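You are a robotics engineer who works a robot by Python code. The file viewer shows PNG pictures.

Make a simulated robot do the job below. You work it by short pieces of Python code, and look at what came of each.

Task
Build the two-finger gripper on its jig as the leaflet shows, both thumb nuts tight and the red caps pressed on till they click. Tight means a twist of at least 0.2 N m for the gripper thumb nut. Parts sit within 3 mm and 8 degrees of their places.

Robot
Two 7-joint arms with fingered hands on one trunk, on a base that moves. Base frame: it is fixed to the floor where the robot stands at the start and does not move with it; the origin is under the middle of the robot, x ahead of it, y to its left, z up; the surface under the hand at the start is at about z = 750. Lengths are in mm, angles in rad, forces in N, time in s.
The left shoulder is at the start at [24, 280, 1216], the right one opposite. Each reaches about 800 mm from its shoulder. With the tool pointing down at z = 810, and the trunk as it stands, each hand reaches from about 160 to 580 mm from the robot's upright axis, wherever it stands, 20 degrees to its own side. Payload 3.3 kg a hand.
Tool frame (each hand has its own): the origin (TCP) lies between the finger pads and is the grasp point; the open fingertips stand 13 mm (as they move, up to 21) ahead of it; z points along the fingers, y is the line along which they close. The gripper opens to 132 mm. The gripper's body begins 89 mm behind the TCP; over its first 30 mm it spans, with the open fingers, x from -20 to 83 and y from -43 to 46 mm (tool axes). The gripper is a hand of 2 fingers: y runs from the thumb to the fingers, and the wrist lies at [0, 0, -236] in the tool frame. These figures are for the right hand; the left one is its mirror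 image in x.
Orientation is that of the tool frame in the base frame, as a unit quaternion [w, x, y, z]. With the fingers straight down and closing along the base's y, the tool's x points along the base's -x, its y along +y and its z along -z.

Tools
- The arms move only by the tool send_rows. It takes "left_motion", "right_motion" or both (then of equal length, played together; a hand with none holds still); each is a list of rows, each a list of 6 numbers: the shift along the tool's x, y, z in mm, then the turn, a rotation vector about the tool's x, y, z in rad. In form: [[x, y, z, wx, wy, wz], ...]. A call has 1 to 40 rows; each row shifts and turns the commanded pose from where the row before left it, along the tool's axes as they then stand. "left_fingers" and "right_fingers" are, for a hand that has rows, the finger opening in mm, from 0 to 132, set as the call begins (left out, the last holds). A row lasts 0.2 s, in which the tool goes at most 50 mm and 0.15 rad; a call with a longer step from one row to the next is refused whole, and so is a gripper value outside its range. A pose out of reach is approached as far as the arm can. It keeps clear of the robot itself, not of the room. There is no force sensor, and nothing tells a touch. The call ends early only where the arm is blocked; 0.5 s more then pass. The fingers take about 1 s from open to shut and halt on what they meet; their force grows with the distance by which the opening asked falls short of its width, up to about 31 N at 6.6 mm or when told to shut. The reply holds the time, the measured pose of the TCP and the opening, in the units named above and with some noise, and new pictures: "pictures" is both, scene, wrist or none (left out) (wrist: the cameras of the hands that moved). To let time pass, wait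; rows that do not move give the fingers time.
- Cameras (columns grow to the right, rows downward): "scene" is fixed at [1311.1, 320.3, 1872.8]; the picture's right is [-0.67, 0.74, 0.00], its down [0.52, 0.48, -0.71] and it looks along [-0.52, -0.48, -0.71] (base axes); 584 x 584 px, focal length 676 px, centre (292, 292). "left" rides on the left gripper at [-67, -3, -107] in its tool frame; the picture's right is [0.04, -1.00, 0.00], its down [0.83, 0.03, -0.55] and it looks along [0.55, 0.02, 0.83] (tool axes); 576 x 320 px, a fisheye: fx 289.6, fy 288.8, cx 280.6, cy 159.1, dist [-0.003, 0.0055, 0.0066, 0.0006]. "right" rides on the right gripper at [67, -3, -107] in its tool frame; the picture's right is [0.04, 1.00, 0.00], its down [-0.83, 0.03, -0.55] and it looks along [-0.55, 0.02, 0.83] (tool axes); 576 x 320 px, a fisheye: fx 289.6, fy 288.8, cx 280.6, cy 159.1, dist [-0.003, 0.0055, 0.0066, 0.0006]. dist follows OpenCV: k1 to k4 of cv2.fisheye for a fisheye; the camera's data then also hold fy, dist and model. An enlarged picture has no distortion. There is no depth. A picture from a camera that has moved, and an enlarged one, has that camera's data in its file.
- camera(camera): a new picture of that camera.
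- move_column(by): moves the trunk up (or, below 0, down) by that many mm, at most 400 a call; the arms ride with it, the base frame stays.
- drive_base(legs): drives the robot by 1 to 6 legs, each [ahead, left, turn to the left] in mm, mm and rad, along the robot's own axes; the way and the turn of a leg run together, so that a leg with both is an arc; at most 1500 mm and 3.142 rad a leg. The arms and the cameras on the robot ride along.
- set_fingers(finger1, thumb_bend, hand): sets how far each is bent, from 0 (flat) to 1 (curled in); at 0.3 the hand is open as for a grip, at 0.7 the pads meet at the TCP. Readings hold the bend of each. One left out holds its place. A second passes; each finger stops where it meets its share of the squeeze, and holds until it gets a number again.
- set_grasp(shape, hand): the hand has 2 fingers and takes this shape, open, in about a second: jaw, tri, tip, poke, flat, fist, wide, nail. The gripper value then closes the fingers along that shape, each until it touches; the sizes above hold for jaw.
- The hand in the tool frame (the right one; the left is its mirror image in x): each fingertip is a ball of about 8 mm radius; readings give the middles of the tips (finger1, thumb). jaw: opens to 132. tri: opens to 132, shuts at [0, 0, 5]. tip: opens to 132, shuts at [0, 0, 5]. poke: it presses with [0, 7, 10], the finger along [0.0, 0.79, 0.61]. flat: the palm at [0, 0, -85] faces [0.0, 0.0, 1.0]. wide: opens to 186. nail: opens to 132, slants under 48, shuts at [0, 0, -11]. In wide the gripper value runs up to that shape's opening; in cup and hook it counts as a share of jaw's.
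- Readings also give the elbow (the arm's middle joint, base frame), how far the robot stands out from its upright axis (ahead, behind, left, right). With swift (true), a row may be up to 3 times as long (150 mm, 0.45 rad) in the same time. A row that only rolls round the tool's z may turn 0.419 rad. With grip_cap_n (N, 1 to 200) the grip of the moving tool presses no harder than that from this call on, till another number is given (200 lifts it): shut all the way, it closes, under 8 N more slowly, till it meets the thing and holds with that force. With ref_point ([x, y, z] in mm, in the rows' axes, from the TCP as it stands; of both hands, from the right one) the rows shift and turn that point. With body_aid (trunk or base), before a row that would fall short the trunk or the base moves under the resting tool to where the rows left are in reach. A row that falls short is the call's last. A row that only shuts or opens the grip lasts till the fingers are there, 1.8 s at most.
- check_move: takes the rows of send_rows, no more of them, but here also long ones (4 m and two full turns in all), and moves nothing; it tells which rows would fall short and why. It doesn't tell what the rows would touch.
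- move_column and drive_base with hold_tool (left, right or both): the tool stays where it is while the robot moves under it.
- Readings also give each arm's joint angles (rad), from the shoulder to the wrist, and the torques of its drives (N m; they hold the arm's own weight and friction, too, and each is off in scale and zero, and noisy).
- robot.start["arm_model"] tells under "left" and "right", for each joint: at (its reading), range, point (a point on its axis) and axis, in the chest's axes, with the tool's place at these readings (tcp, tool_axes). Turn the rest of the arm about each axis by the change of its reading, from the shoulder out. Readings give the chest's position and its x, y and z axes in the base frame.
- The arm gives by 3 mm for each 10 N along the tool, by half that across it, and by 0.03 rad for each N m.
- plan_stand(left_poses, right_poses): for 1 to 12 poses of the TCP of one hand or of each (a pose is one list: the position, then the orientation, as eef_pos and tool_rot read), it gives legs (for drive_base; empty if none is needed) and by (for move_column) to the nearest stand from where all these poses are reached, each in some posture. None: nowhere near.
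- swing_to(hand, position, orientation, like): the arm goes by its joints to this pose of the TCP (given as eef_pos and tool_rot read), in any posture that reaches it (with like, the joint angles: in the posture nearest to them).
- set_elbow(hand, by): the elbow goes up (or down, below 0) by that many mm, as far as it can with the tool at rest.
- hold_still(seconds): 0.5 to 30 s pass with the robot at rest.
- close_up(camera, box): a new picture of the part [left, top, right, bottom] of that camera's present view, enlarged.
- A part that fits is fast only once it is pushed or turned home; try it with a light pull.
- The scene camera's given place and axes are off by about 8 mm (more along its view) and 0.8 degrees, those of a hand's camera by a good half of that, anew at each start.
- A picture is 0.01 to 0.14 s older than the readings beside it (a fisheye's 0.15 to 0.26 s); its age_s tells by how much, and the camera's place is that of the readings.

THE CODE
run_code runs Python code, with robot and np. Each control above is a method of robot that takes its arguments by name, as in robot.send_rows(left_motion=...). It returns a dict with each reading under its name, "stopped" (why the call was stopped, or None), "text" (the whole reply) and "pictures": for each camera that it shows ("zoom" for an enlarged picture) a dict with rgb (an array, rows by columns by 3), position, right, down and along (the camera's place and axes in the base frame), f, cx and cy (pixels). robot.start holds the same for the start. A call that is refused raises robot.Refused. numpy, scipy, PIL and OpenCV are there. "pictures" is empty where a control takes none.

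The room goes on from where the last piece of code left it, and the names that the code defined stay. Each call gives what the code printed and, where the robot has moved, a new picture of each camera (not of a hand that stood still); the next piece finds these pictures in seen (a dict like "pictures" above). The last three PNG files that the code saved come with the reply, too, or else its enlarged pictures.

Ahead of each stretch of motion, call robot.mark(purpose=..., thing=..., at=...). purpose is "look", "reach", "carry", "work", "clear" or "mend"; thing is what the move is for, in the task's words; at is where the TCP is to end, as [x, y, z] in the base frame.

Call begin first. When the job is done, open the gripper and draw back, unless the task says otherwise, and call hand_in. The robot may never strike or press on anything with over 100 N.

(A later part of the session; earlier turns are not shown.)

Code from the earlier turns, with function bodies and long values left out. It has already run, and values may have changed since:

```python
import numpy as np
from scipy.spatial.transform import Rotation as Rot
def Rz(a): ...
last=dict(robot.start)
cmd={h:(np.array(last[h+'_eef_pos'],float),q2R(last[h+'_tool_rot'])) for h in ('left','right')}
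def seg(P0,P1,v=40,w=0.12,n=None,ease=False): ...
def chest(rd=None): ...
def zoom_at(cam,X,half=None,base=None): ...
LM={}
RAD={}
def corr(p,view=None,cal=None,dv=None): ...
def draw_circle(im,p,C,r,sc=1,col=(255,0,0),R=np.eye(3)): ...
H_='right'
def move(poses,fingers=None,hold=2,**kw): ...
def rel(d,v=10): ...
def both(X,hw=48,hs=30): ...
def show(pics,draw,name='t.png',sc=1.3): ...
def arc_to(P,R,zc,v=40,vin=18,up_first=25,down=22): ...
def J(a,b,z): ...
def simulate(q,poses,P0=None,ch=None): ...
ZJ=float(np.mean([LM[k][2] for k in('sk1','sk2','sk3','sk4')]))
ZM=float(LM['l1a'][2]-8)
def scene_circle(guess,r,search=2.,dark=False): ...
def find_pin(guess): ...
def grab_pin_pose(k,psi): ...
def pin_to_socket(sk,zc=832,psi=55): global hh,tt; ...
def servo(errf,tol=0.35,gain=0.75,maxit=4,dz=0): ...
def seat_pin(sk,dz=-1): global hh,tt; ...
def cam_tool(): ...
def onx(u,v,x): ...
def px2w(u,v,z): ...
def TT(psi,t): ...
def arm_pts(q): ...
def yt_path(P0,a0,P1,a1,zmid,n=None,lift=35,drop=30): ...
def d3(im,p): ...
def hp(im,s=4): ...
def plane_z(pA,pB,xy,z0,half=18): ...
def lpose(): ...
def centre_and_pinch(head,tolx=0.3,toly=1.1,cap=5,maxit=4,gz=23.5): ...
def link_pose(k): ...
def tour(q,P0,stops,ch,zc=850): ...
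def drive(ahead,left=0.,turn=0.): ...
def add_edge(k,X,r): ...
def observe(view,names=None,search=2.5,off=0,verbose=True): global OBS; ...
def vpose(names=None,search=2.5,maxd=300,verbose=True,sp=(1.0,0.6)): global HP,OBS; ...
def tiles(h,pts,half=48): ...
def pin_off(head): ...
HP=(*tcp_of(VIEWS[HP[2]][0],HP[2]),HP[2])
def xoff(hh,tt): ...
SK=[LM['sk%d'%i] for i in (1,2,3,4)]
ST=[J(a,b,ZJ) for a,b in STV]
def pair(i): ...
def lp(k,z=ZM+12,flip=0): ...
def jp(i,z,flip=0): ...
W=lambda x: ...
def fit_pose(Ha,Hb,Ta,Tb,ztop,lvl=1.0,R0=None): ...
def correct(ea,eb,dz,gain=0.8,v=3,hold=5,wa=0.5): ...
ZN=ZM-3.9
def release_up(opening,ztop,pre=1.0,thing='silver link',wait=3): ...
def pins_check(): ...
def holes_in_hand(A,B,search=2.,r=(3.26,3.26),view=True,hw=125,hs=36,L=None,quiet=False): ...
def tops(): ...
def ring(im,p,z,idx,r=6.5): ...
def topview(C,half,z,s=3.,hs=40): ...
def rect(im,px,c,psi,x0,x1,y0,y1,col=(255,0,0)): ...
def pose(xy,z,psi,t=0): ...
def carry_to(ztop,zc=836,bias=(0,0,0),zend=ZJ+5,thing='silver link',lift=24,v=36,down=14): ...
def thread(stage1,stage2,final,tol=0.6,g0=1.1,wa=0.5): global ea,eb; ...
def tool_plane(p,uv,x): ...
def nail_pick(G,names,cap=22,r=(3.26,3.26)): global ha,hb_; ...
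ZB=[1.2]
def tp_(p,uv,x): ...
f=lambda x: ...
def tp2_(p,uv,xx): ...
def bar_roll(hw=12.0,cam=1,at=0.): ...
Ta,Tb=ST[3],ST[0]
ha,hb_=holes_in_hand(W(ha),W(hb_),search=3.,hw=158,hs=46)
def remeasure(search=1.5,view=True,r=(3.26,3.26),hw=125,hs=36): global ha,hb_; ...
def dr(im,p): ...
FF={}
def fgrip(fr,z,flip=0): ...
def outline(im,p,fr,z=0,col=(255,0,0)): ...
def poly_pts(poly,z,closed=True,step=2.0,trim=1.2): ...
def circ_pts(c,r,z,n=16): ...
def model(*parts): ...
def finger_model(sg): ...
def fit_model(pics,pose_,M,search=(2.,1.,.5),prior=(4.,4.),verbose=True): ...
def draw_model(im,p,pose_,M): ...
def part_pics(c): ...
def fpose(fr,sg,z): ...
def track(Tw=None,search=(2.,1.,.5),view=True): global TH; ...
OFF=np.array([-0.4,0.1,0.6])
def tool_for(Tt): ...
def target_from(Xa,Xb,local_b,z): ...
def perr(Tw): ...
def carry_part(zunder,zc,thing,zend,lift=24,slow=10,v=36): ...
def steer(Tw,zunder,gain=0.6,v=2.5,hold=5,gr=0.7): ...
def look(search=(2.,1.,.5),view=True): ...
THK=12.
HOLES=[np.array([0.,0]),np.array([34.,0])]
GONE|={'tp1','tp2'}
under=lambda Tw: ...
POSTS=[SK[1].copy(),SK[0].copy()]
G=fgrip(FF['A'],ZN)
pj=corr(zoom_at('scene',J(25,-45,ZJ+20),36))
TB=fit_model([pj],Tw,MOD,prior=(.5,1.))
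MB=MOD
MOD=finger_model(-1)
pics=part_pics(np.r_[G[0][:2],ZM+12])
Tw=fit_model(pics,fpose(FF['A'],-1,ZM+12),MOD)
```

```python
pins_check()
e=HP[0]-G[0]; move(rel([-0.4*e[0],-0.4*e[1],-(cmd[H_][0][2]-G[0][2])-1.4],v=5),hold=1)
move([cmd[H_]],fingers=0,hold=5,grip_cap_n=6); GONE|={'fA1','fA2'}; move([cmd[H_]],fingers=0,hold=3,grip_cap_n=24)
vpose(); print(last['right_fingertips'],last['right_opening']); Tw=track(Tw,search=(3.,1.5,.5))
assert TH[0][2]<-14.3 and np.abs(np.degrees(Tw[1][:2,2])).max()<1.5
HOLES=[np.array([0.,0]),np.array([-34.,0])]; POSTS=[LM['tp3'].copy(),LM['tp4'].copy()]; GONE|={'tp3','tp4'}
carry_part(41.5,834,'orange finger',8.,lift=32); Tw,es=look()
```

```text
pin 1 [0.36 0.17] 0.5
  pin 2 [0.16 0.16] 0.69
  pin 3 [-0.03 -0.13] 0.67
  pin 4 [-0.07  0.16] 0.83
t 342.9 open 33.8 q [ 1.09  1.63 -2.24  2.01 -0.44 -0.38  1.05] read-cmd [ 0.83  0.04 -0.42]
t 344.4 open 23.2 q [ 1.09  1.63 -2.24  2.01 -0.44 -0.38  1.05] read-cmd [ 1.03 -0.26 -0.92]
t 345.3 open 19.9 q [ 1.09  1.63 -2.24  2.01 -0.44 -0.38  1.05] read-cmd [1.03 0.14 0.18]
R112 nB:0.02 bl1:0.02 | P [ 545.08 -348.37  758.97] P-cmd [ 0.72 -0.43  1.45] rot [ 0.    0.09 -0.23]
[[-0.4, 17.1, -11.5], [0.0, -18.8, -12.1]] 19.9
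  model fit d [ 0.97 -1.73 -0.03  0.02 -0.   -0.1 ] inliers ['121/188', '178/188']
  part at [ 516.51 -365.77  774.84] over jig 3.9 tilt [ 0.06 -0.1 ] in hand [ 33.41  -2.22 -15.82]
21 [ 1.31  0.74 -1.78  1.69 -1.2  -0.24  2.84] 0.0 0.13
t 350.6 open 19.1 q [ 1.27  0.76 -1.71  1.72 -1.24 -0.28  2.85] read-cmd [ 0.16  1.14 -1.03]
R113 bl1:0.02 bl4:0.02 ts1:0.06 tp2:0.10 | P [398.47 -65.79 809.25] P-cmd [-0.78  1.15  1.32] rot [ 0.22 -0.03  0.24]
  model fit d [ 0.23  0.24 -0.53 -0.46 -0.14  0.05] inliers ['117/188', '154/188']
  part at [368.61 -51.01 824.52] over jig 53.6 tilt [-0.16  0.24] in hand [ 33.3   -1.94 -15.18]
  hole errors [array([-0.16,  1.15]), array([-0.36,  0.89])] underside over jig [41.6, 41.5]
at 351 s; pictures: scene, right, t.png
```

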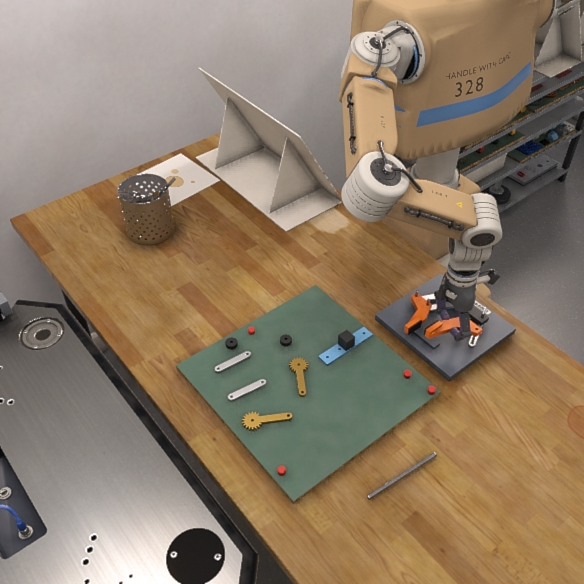

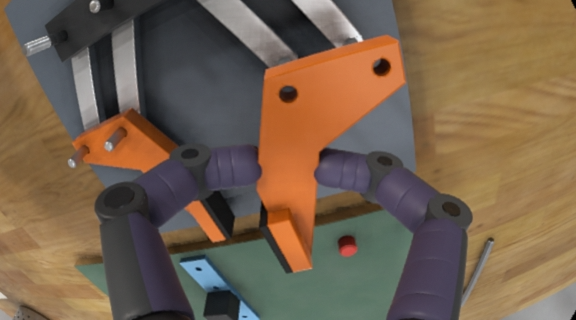

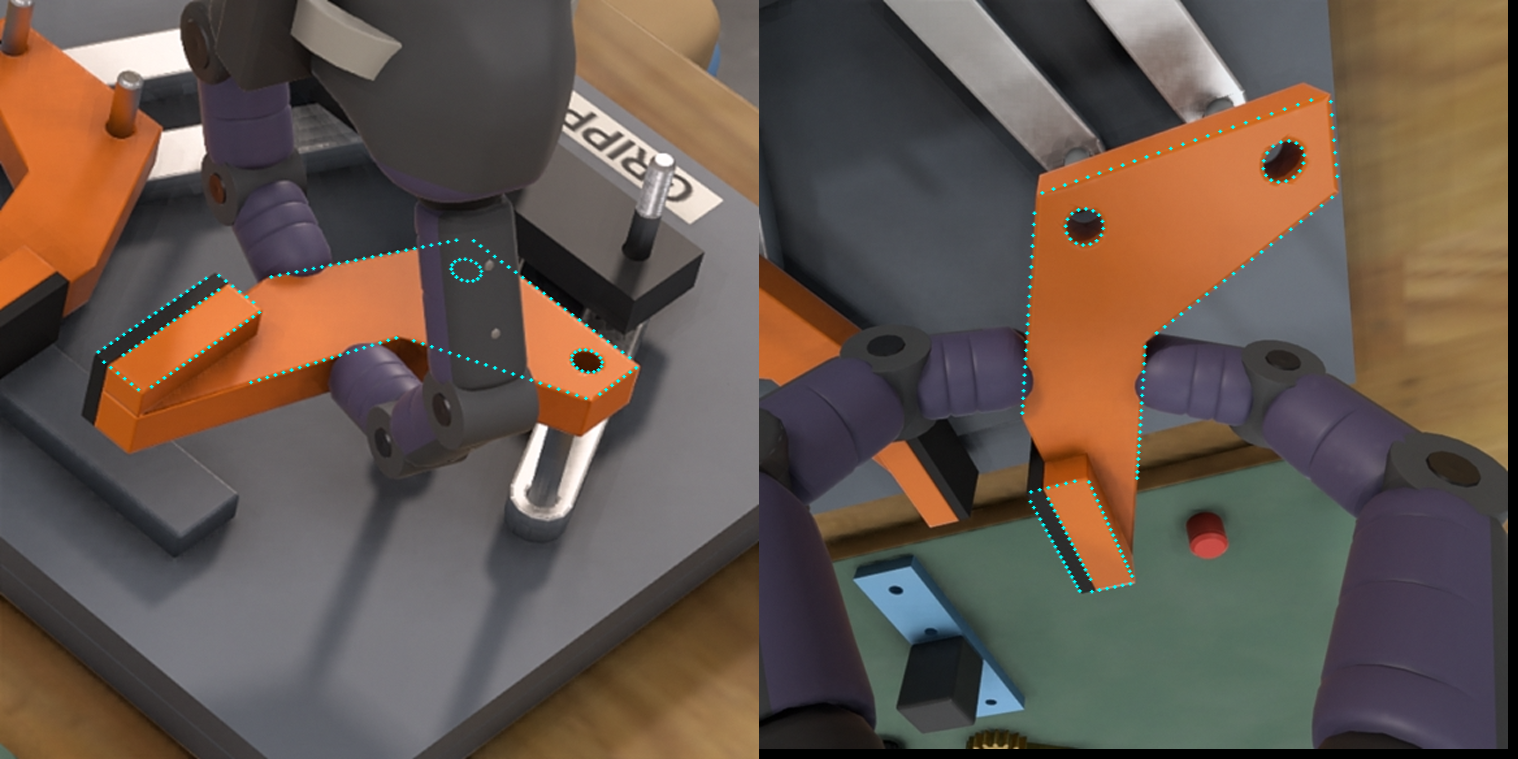

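```python
steer(Tw,38.6,gain=0.7,v=1.5,hold=4); Tw,es=look(view=False)
assert max(np.linalg.norm(e[:2]) for e in es)<1.0
steer(Tw,29,gain=0.5,v=2.); Tw,es=look(search=(3.,1.5,.5))
assert under(Tw).max()<31.5 and np.abs(np.degrees(Tw[1][:2,2])).max()<2.5
POSTS=[SK[2].copy(),SK[3].copy()]
steer(Tw,7.6,gain=0.5,v=2.8,hold=4); Tw,es=look(search=(3.,1.5,.5))
```

```text
t 352.1 open 19.1 q [ 1.26  0.76 -1.72  1.72 -1.23 -0.28  2.85] read-cmd [-0.41  0.33  1.47]
R114 bl1:0.03 ts1:0.08 ts2:0.03 tp2:0.10 | P [398.66 -67.17 806.02] P-cmd [-0.65  0.57  1.19] rot [ 0.03 -0.11 -0.05]
  model fit d [ 0.02 -0.02 -0.13  0.03  0.06 -0.04] inliers ['115/188', '147/188']
  part at [368.95 -52.14 821.2 ] over jig 50.3 tilt [-0.07  0.23] in hand [ 33.28  -1.93 -15.09]
  hole errors [array([0.17, 0.03]), array([ 0.27, -0.28])] underside over jig [38.3, 38.2]
t 354.4 open 19.1 q [ 1.24  0.75 -1.72  1.69 -1.21 -0.29  2.83] read-cmd [-1.39  0.38  0.32]
R115 bl1:0.03 ts2:0.05 tp2:0.09 | P [397.53 -67.45 796.47] P-cmd [-1.76  0.13  0.99] rot [-0.19 -0.1  -0.23]
  model fit d [-0.01  0.02  0.11 -0.05 -0.17  0.01] inliers ['119/188', '149/188']
  part at [367.84 -52.38 811.68] over jig 40.8 tilt [-0.19  0.34] in hand [ 33.29  -1.92 -15.1 ]
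  hole errors [array([-0.92, -0.24]), array([-0.82, -0.55])] underside over jig [28.8, 28.6]
t 357.1 open 19.1 q [ 1.19  0.74 -1.73  1.63 -1.14 -0.31  2.76] read-cmd [0.12 0.84 0.4 ]
R116  | P [399.74 -67.86 777.01] P-cmd [-0.04 -0.51  2.82] rot [-0.15  0.16  0.16]
  model fit d [ 0.03 -0.09 -0.29  0.64 -0.88  0.07] inliers ['31/188', '142/188']
  part at [370.1  -53.19 791.81] over jig 20.9 tilt [-0.68 -0.59] in hand [ 33.18  -1.97 -14.41]
  hole errors [array([ 1.42, -1.  ]), array([ 1.16, -0.96])] underside over jig [8.9, 9.3]
at 357 s; pictures: scene, right, t.png
```

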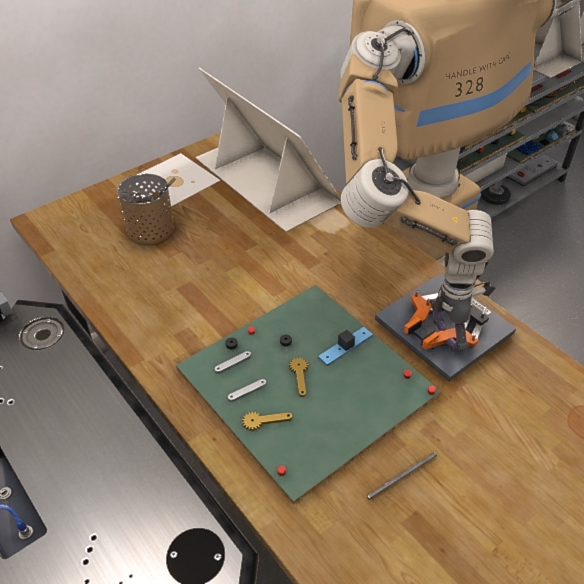

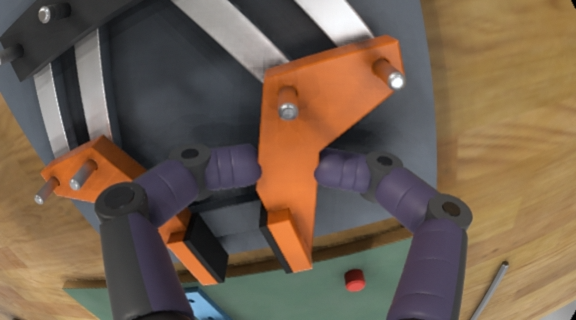

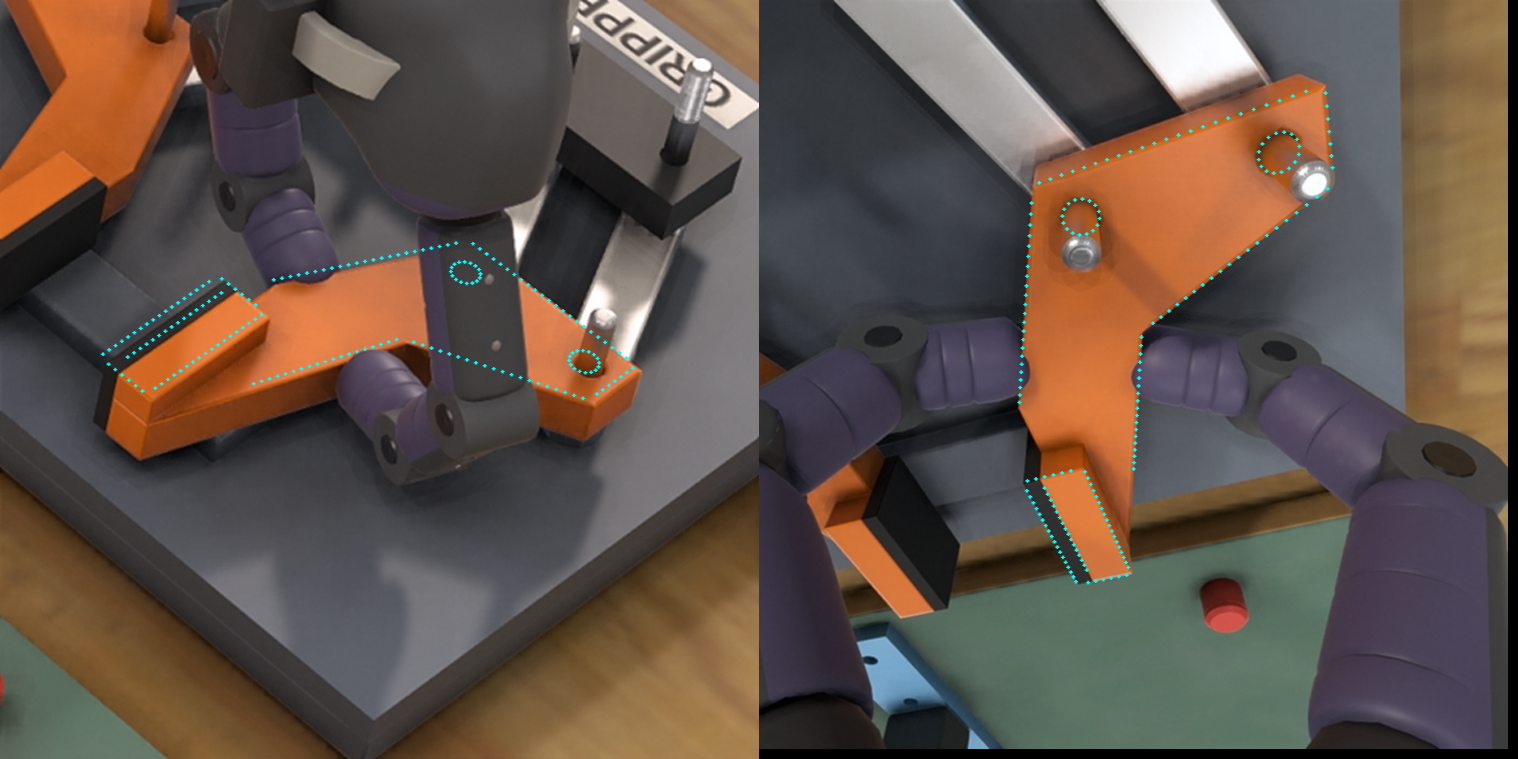

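```python
pj=corr(zoom_at('scene',J(25,45,ZJ+20),36)); T0=target_from(SK[2],SK[3],HOLES[1],ZJ+20.1); TA=fit_model([pj],T0,MOD,prior=(.4,1.)); print(TA[0]-T0[0],np.degrees(TA[1][:2,2]))
assert np.linalg.norm(TA[0]-T0[0])<1.3
release_up(33,812,pre=0.5,thing='orange finger')
q0=np.array(last['right_joint angles'])
tour(q0,cmd[H_],[('l2',lp('l2',ZN)),('LO',jp(3,ZJ+17)),('l1',lp('l1',ZN,180)),('RO',jp(0,ZJ+17,180))],chest(),zc=840)
tour(q0,cmd[H_],[('l2',lp('l2',ZN)),('LO',jp(3,ZJ+17)),('l1',lp('l1',ZN,0)),('mid',pose((500,-250),840,70)),('RO',jp(0,ZJ+17,180))],chest(),zc=840)
c,a=link_pose('l1'); u=np.array([np.cos(np.radians(a)),np.sin(np.radians(a)),0]); print('nutA along',(LM['nA']-c)@u,'lateral',(LM['nA']-c)@np.cross([0,0,1.],u))
c,a=link_pose('l2'); u=np.array([np.cos(np.radians(a)),np.sin(np.radians(a)),0]); print('gB along',(LM['gB1']-c)@u,'lateral',(LM['gB1']-c)@np.cross([0,0,1.],u))
pj=corr(zoom_at('scene',J(0,0,ZJ+20),52)); TA=fit_model([pj],T0,MOD,prior=(.4,1.)); print(TA[0]-T0[0],np.degrees(TA[1][:2,2]))
show([pj],lambda im,p:draw_model(im,p,TA,MOD))
```

```text
model fit d [ 0.41  0.3  -0.3  -0.05  0.04  0.57] inliers ['122/188']
[ 0.35 -0.   -0.29] [0.04 0.05]
t 359.8 open 33.8 q [ 1.26  0.78 -1.69  1.75 -1.26 -0.28  2.85] read-cmd [ 0.52 -1.86  1.4 ]
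     l2 [ 0.9   1.23 -1.89  0.68 -0.69  0.53  1.43] 0.0 0.17
     LO [ 1.26  0.5  -1.76  1.47 -1.2  -0.24  2.07] 0.0 0.15
     l1 [ 1.1   1.49 -2.29  1.13 -0.4   0.37 -1.59] 0.0 0.17
     RO [ 1.25  0.63 -1.95  2.07 -1.17 -0.5   0.24] 0.0 0.19
     l2 [ 0.9   1.23 -1.89  0.68 -0.69  0.53  1.43] 0.0 0.17
     LO [ 1.26  0.5  -1.76  1.47 -1.2  -0.24  2.07] 0.0 0.15
     l1 [ 0.99  1.49 -2.15  1.13 -0.43  0.36  1.53] 0.0 0.14
     mid [ 1.18  1.5  -1.75  2.24 -1.11 -0.37  0.83] 0.0 0.27
     RO [ 1.14  0.66 -1.79  2.06 -1.29 -0.54  0.21] 0.0 0.08
nutA along -20.885931745233822 lateral -41.546871182433115
gB along 25.647316771293454 lateral 70.06936758094058
  model fit d [ 0.24  0.05 -0.52  0.08 -0.7   0.95] inliers ['142/188']
[ 0.18 -0.44 -0.88] [-0.7  -0.08]
at 360 s; pictures: scene, right, t.png
```

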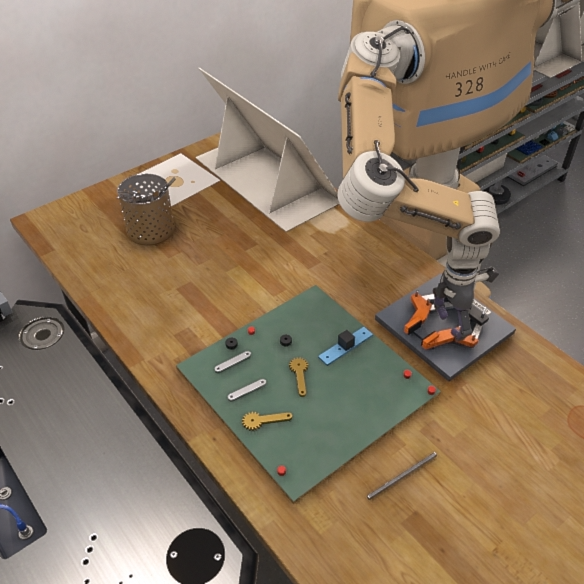

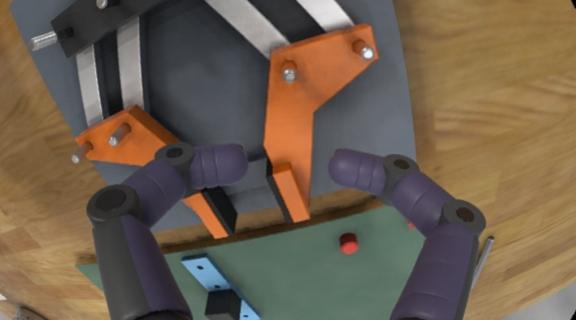

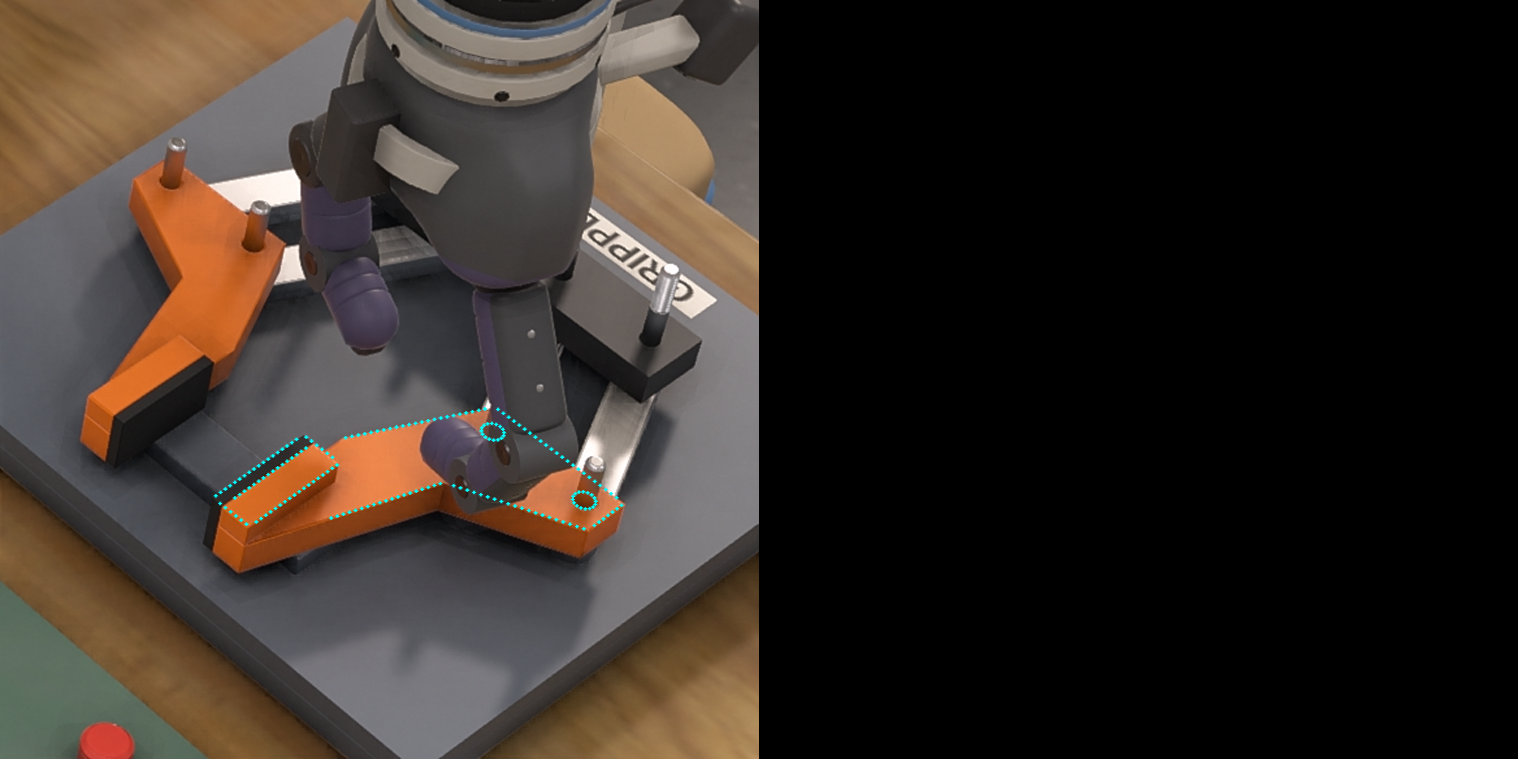

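```python
G=lp('l2',ZN)
robot.mark(purpose='reach',thing='silver link',at=[float(x) for x in G[0]])
move(arc_to(G[0]+[0.3,0,12],G[1],828,v=45,vin=14,up_first=6),fingers=24,hold=6); vpose(); print('err',G[1].T@(HP[0]-G[0]))
pins_check()
C,fr=scene_circle(np.array([525.9,-74.4,774.9]),5.8,1.5); print('capB',C,fr); add_edge('capB',C,5.8)
pj=corr(zoom_at('scene',J(0,0,ZJ+20),46)); TA=fit_model([pj],T0,MOD,prior=(.4,1.)); print(TA[0]-T0[0],np.degrees(TA[1][:2,2]))
show([pj,both(np.r_[G[0][:2],ZM+8],hw=130)[1]],lambda im,p:[draw_circle(im,p,LM[k],RAD[k],1.3) for k in(('tp1','tp2','tp3','tp4') if p is pj else('l2a','l2b'))])
```

```text
t 364.3 open 22.9 q [ 1.    1.32 -1.93  0.82 -0.73  0.45  1.43] read-cmd [0.01 0.94 0.78]
R117 nA:0.06 l1a:0.01 l2a:0.04 l2b:0.04 gB2:0.04 | P [ 773.56 -286.3   771.58] P-cmd [-0.33  1.84  0.66] rot [-0.13 -0.01 -0.16]
err [  0.56   1.76 -12.66]
  pin 1 [0.35 0.12] 0.68
  pin 2 [0.15 0.16] 0.78
  pin 3 [0.46 0.18] 0.69
  pin 4 [0.22 0.11] 0.69
capB [525.54 -74.48 774.9 ] 0.625
  model fit d [ 0.11  0.1  -0.76 -0.04  0.1   0.39] inliers ['167/188']
[ 0.07 -0.11 -0.72] [0.1  0.04]
at 364 s; pictures: scene, right, t.png
```

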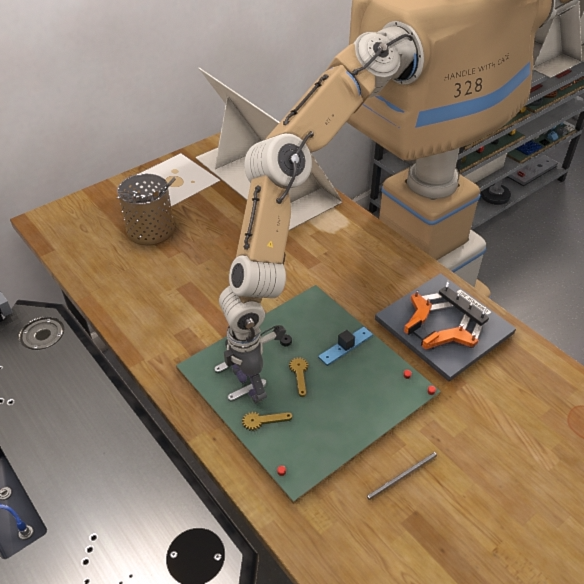

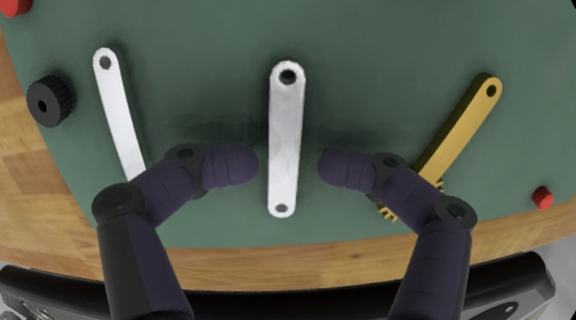

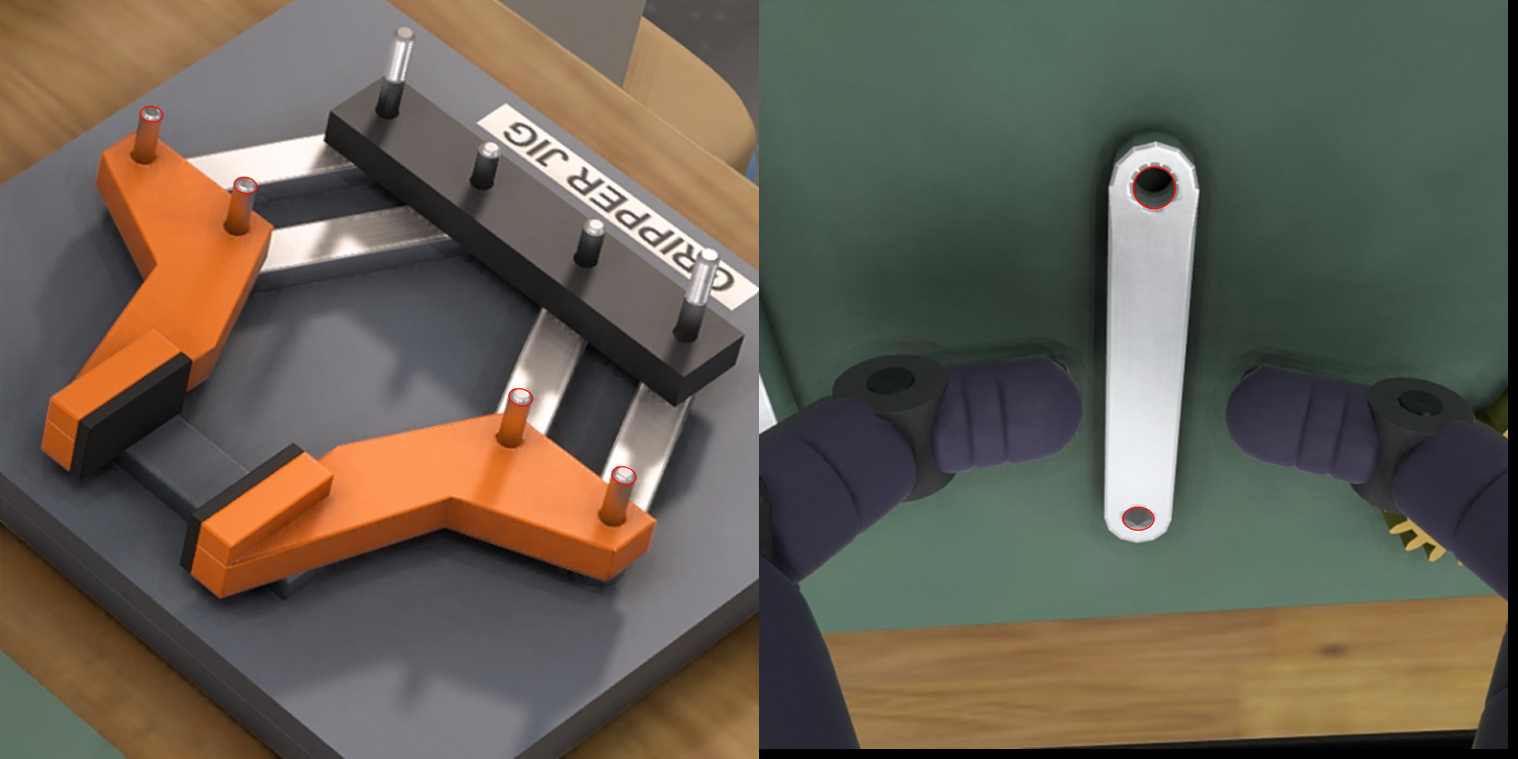

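```python
def carry_to(ztop,zc=836,zend=ZJ+5,thing='silver link',lift=24,v=36,slow=8):
    P_,R_=fit_pose(ha,hb_,Ta,Tb,ztop); P_=P_-OFF; print(P_)
    robot.mark(purpose='carry',thing=thing,at=[float(x) for x in np.r_[P_[:2],zend]])
    p0,R0=cmd[H_]; lf_=seg((p0,R0),(p0+[0,0,lift],R0),v=8); sv=cmd[H_]; cmd[H_]=lf_[-1]
    path=lf_+arc_to(P_+[0,0,slow],R_,zc,v=v,vin=12,up_first=10,down=8); cmd[H_]=sv
    path+=[path[-1]]+seg(path[-1],(P_,R_),v=2.2)
    o,w,mm=simulate(np.array(last['right_joint angles']),path); print(len(path),o[-1],round(w,2),round(mm,2)); assert w<1
    if len(path)>34: move(path[:len(path)-20],hold=0); path=path[len(path)-20:]
    move(path,hold=5)
ZB[0]=1.4; nail_pick(G,['l2a','l2b'])
assert abs(ha[2]-hb_[2])<1. and abs(ha[2]+11.8)<1.0
Ta,Tb=ST[3],LM['tp4'].copy(); OFF=np.array([-0.6,0.3,0.8])
carry_to(ZJ+50+3.5+8,zc=842,zend=ZJ+17); GONE|={'tp4','ts4'}; ea,eb=remeasure(search=2.5)
```

```text
t 365.6 open 23.0 q [ 0.94  1.27 -1.93  0.75 -0.68  0.49  1.45] read-cmd [-0.51  1.45  0.88]
t 367.2 open 11.2 q [ 0.94  1.27 -1.93  0.75 -0.68  0.5   1.45] read-cmd [-0.41  0.95  0.58]
t 368.1 open 9.6 q [ 0.94  1.27 -1.93  0.75 -0.68  0.49  1.45] read-cmd [-0.41  1.05  0.38]
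R118 nA:0.02 l1a:0.01 gB2:0.04 capD:0.04 | P [ 773.43 -287.24  759.32] P-cmd [-0.48  2.01  1.8 ] rot [-0.16 -0.1  -0.17]
[[-0.4, 12.1, -12.3], [0.1, -12.2, -12.7]] 9.6
  fit all cost 3.0 [0.89, 0.94, 0.79, 0.99] in hand [ 34.49  -0.48 -11.76] [-35.51  -0.38 -11.71]
[340.6  -28.13 819.86]
27 [ 1.36  0.52 -1.77  1.56 -1.26 -0.2   2.15] 0.0 0.16
t 375.7 open 9.1 q [ 1.4   0.52 -1.83  1.61 -1.23 -0.17  2.2 ] read-cmd [0.7  0.83 0.04]
R119 bl1:0.03 bl4:0.03 ts3:0.01 tp1:0.05 tp2:0.03 | P [339.57 -27.34 821.37] P-cmd [-1.03  0.8   1.51] rot [-0.13  0.13 -0.14]
  fit all cost 0.5 [0.76, 0.9, 0.85, 0.92] in hand [ 34.45  -0.25 -11.5 ] [-35.56  -0.21 -11.28]
  err a [-0.33  0.87] b [-0.49  0.58] tops over jig 62.0 61.7
at 376 s; pictures: scene, right, t.png
```

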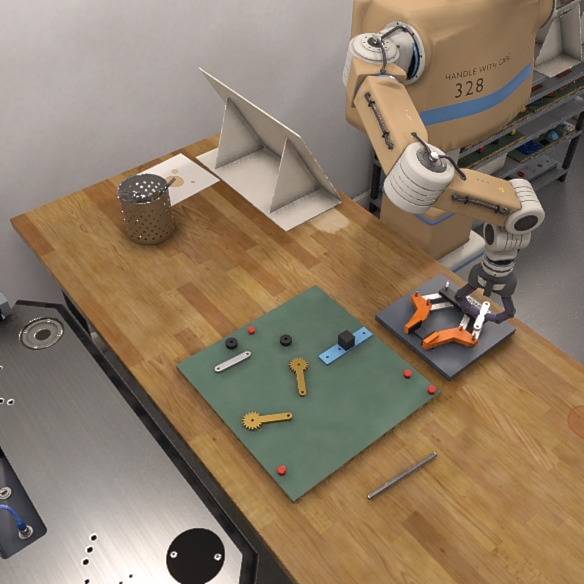

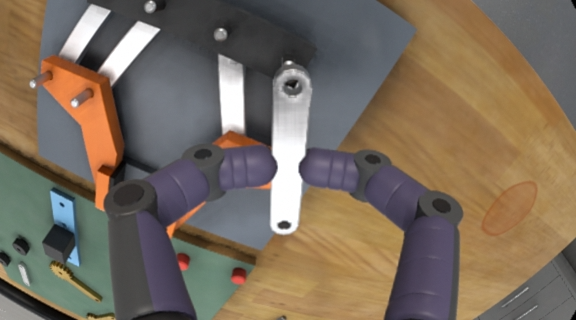

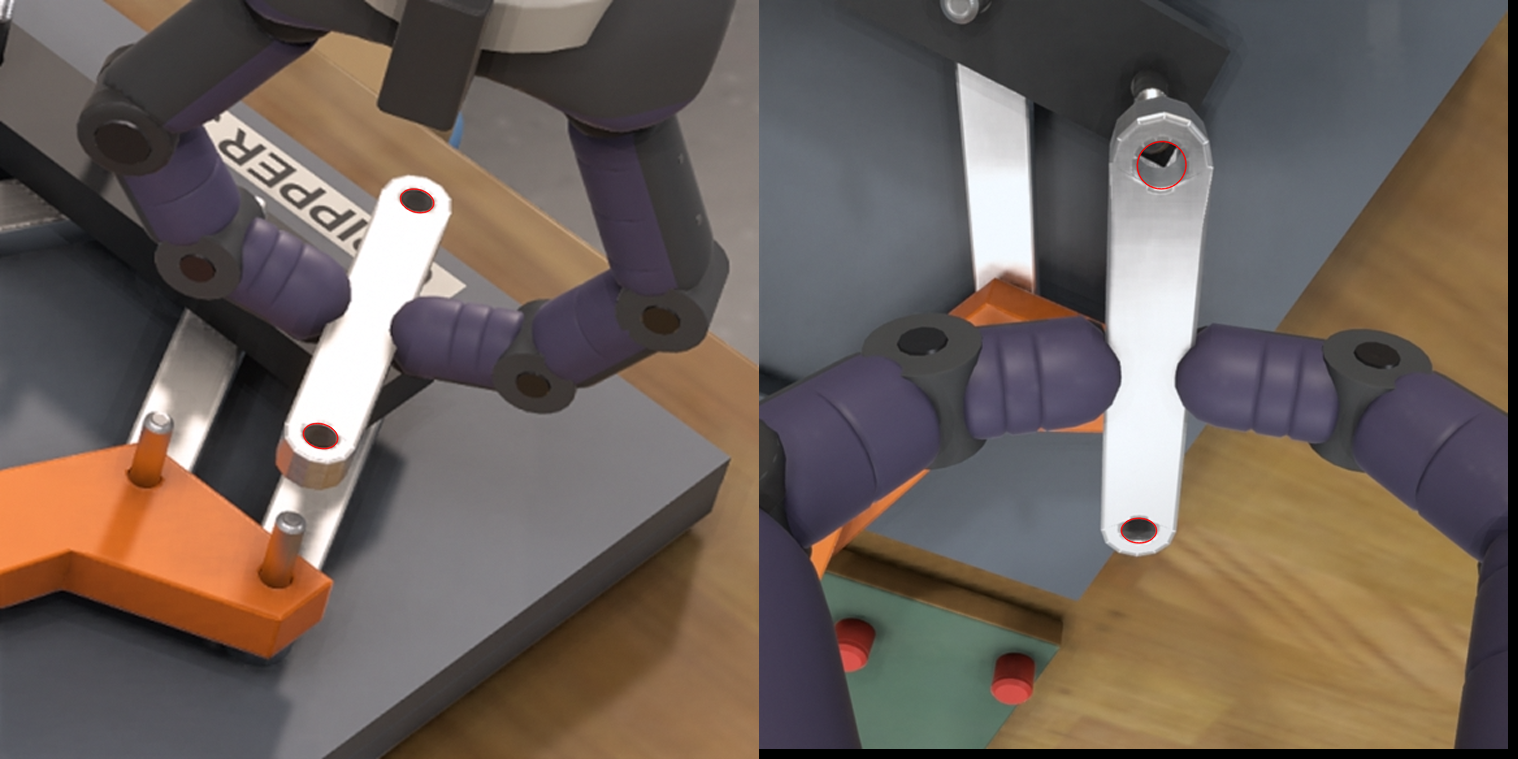

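```python
thread(59.3,47.3,None,g0=0.7,wa=1.,tol=0.5)
correct(ea,eb,28.4-np.mean(tops()),gain=0.5,v=2.5,hold=4,wa=1.); ea,eb=remeasure(search=3.)
```

```text
t 377.2 open 9.1 q [ 1.39  0.52 -1.83  1.6  -1.22 -0.18  2.19] read-cmd [-0.09  0.84 -0.6 ]
R120 bl1:0.04 bl4:0.03 ts3:0.05 tp1:0.04 tp2:0.08 | P [340.47 -27.64 818.96] P-cmd [-0.42  1.    1.66] rot [-0.04  0.13 -0.31]
  fit all cost 5.0 [0.67, 0.85, 0.76, 0.92] in hand [ 34.5   -0.21 -11.64] [-35.52  -0.14 -11.36]
  err a [0.5  0.59] b [0.34 0.3 ] tops over jig 59.8 59.4
t 378.5 open 9.1 q [ 1.39  0.52 -1.83  1.6  -1.22 -0.18  2.18] read-cmd [ 0.39  1.03 -0.7 ]
R121 bl1:0.04 bl4:0.06 ts3:0.04 tp1:0.03 tp2:0.04 | P [339.9  -27.91 818.03] P-cmd [-0.71  1.02  1.03] rot [-0.21  0.24  0.1 ]
  fit all cost 1.1 [0.69, 0.61, 0.86, 0.9] in hand [ 34.56  -0.24 -11.77] [-35.44  -0.18 -11.45]
  err a [-0. -0.] b [-0.35  0.32] tops over jig 59.1 58.4
t 381.0 open 9.0 q [ 1.37  0.52 -1.84  1.58 -1.2  -0.19  2.16] read-cmd [-0.94  0.13  3.03]
R122 bl1:0.04 ts2:0.05 ts3:0.01 tp1:0.01 tp2:0.07 | P [340.02 -28.44 807.83] P-cmd [-0.62  0.58  2.26] rot [-0.15  0.21  0.24]
  fit all cost 5.7 [0.86, 0.68, 0.82, 0.9] in hand [ 34.49  -0.11 -11.77] [-35.51  -0.19 -11.35]
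  err a [ 0.14 -0.38] b [-0.17 -0.24] tops over jig 48.8 48.2
t 383.7 open 9.0 q [ 1.32  0.5  -1.85  1.52 -1.15 -0.21  2.13] read-cmd [0.01 0.99 1.82]
R123 bl1:0.10 ts2:0.06 ts3:0.04 tp2:0.12 tp3:0.17 | P [339.63 -28.35 788.26] P-cmd [-0.96  0.54  2.78] rot [0.08 0.11 0.12]
  fit -0w cost 0.8 [0.42, 0.42, 0.42, 0.64] in hand [ 36.     0.02 -10.45] [-33.96  -0.38 -12.72]
  err a [-1.8 -0.5] b [-1.97 -0.91] tops over jig 27.8 30.1
at 384 s; pictures: scene, right, t.png
```

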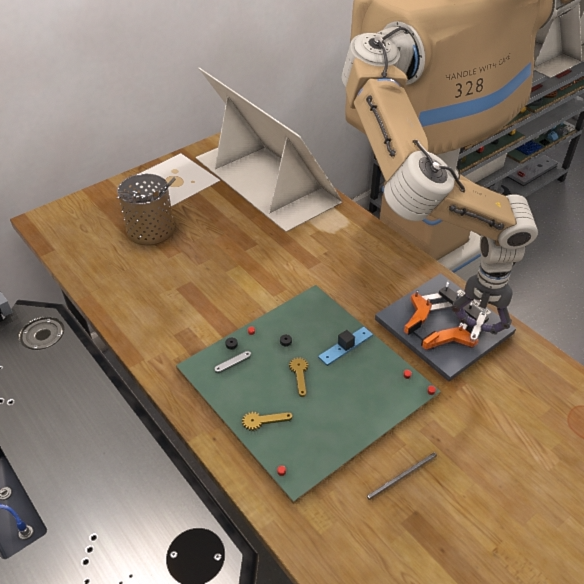

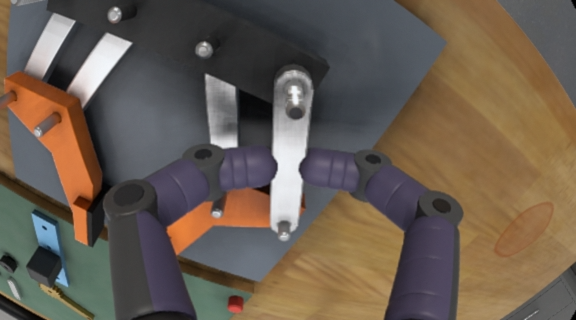

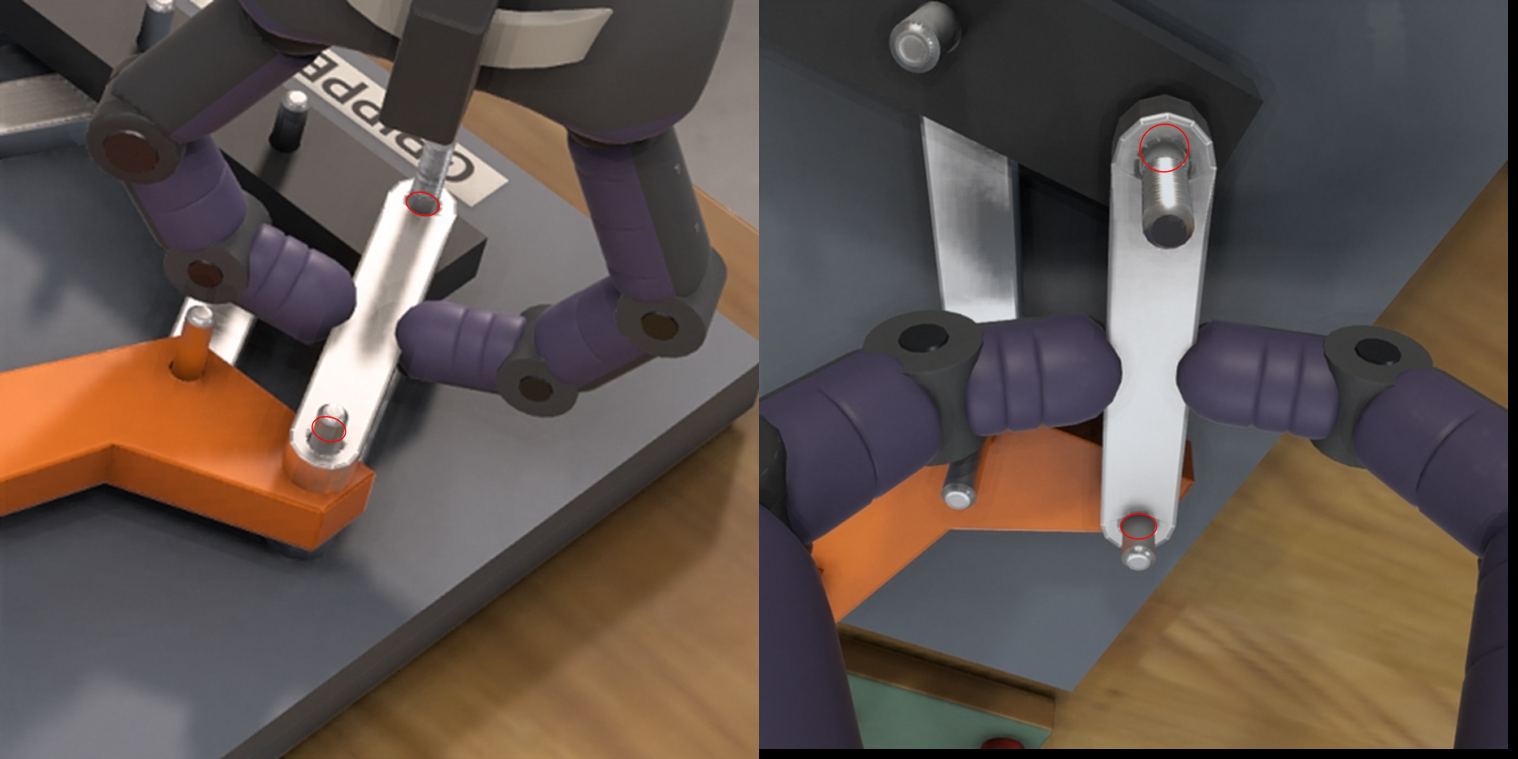

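```python
release_up(22,826,pre=1.2); GONE.discard('ts4')
G=lp('l1',ZN,180); u=(LM['l1b']-LM['l1a'])/70; G=(G[0]+3.2*u*[1,1,0],G[1])
robot.mark(purpose='reach',thing='silver link',at=[float(x) for x in G[0]])
path=arc_to(G[0]+[0.3,-0.6,17],G[1],836,v=45,vin=14,up_first=6)
o,w,mm=simulate(np.array(last['right_joint angles']),path); print(len(path),o[-1],round(w,2),round(mm,2)); assert w<1
move(path,hold=6); vpose(); print('err',G[1].T@(HP[0]-G[0]),'nut in tool',HP[1].T@(LM['nA']-HP[0]))
pins_check()
pj=corr(zoom_at('scene',J(-30,50,ZJ+28),32))
show([pj,both(np.r_[G[0][:2],ZM+8],hw=130)[1]],lambda im,p:ring(im,p,28,[3]) if p is pj else draw_circle(im,p,LM['nA'],12.5,1.3))
```

```text
t 386.1 open 21.8 q [ 1.4   0.54 -1.8   1.64 -1.25 -0.18  2.2 ] read-cmd [-0.09 -0.31  1.3 ]
25 [ 1.28  1.55 -2.36  1.15 -0.52  0.36 -1.68] 0.0 0.21
t 392.4 open 21.8 q [ 1.2   1.58 -2.22  1.19 -0.57  0.33 -1.71] read-cmd [ 1.27  2.27 -0.22]
R124 nB:0.08 l1a:0.03 l1b:0.06 gA2:0.02 gB1:0.02 gB2:0.01 | P [ 746.45 -359.65  776.92] P-cmd [0.23 2.32 1.  ] rot [-0.12  0.07  0.12]
err [  0.09  -1.8  -18.  ] nut in tool [-24.27  43.3   -0.78]
  pin 1 [0.32 0.01] 0.49
  pin 2 [0.13 0.17] 0.83
  pin 3 [0.37 0.1 ] 0.64
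  pin 4 [-0.21 -0.55] 0.71
at 392 s; pictures: scene, right, t.png
```

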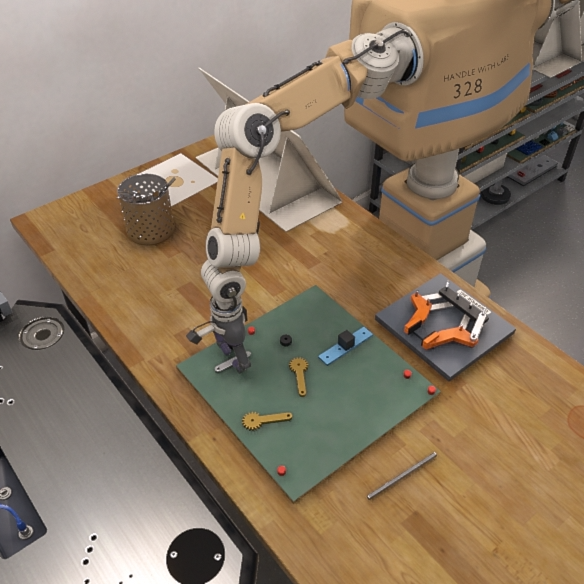

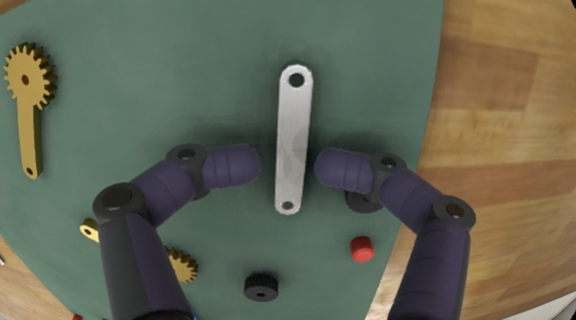

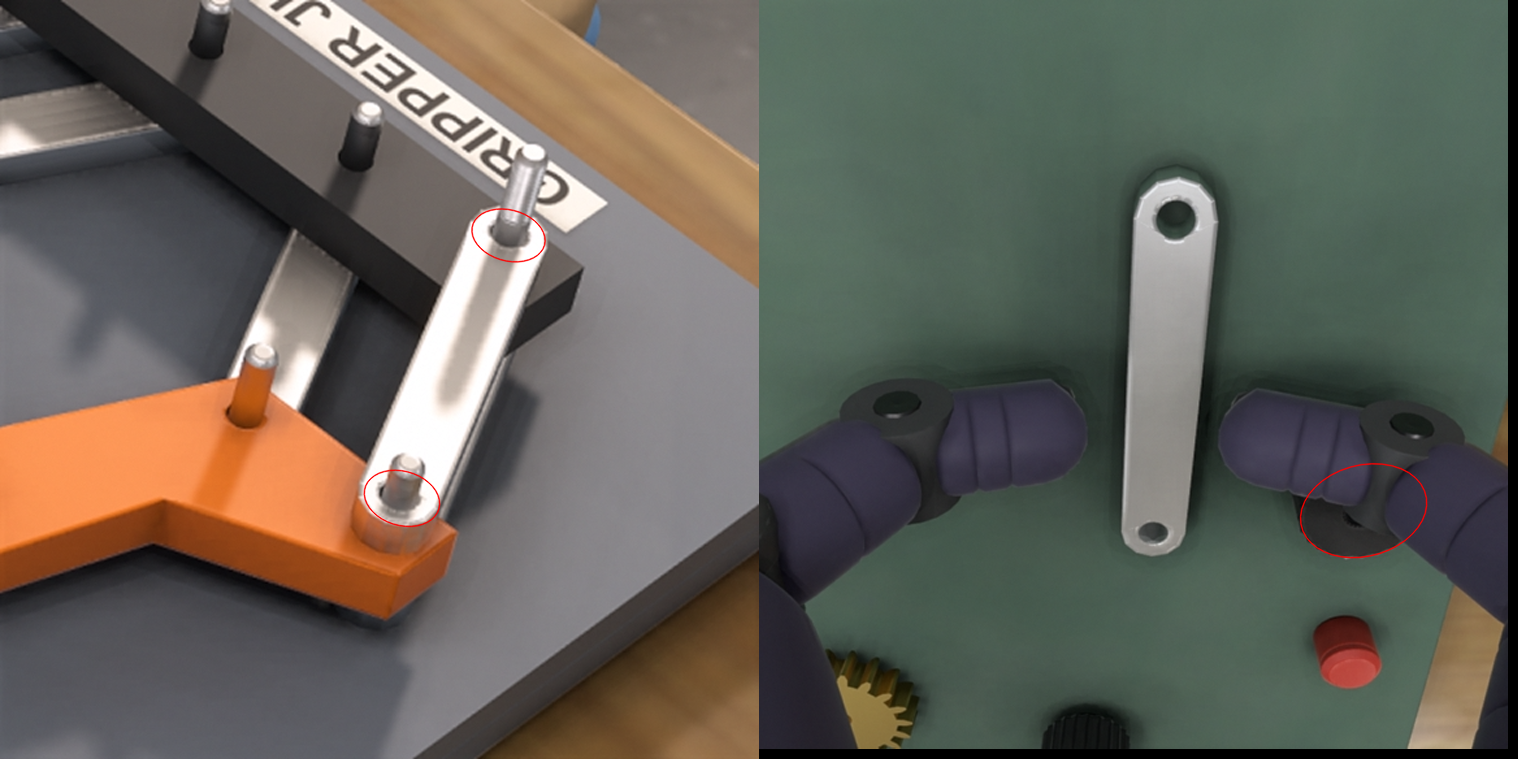

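```python
ZB[0]=1.7; nail_pick(G,['l1a','l1b'])
assert abs(ha[2]-hb_[2])<1. and abs(ha[2]+11.8)<1.0
Ta,Tb=LM['tp1'].copy(),ST[0]; OFF=np.array([-0.7,0.3,1.0])
carry_to(ZJ+50+3.5+8,zc=842,zend=ZJ+17); GONE|={'tp1','ts1'}; ea,eb=remeasure(search=2.5)
```

```text
t 394.1 open 22.6 q [ 1.11  1.52 -2.27  1.15 -0.43  0.36 -1.62] read-cmd [-0.11 -0.19  1.08]
t 395.7 open 12.0 q [ 1.11  1.51 -2.27  1.14 -0.43  0.36 -1.62] read-cmd [-0.01 -0.09  0.98]
t 396.6 open 9.2 q [ 1.11  1.51 -2.27  1.14 -0.43  0.36 -1.62] read-cmd [0.09 0.31 1.08]
R125 nB:0.02 nA:0.02 gA2:0.02 gB2:0.04 | P [ 745.91 -362.22  758.74] P-cmd [0.   0.79 1.53] rot [0.02 0.07 0.08]
[[-0.2, 12.2, -11.7], [0.3, -12.8, -11.8]] 9.2
  fit all cost 0.5 [0.72, 0.89, 0.69, 1.0] in hand [-38.38  -0.67 -12.  ] [ 31.62  -0.64 -12.18]
[ 322.91 -163.16  819.3 ]
26 [ 1.33  0.66 -1.91  2.19 -1.27 -0.45  0.34] 0.0 0.16
t 402.9 open 8.4 q [ 1.43  0.63 -2.04  2.23 -1.18 -0.44  0.39] read-cmd [ 0.59 -0.24  1.3 ]
R126 ts2:0.07 ts3:0.05 tp2:0.03 tp3:0.07 tp4:0.05 | P [ 322.26 -163.07  821.8 ] P-cmd [-0.65  0.09  2.49] rot [-0.15  0.22 -0.1 ]
  fit -1s cost 1.4 [0.54, 0.9, 0.39, 0.79] in hand [ 31.15  -0.5  -10.95] [-38.85  -0.44 -11.1 ]
  err a [-0.51 -0.02] b [-0.29 -0.1 ] tops over jig 61.7 62.1
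at 403 s; pictures: scene, right, t.png
```

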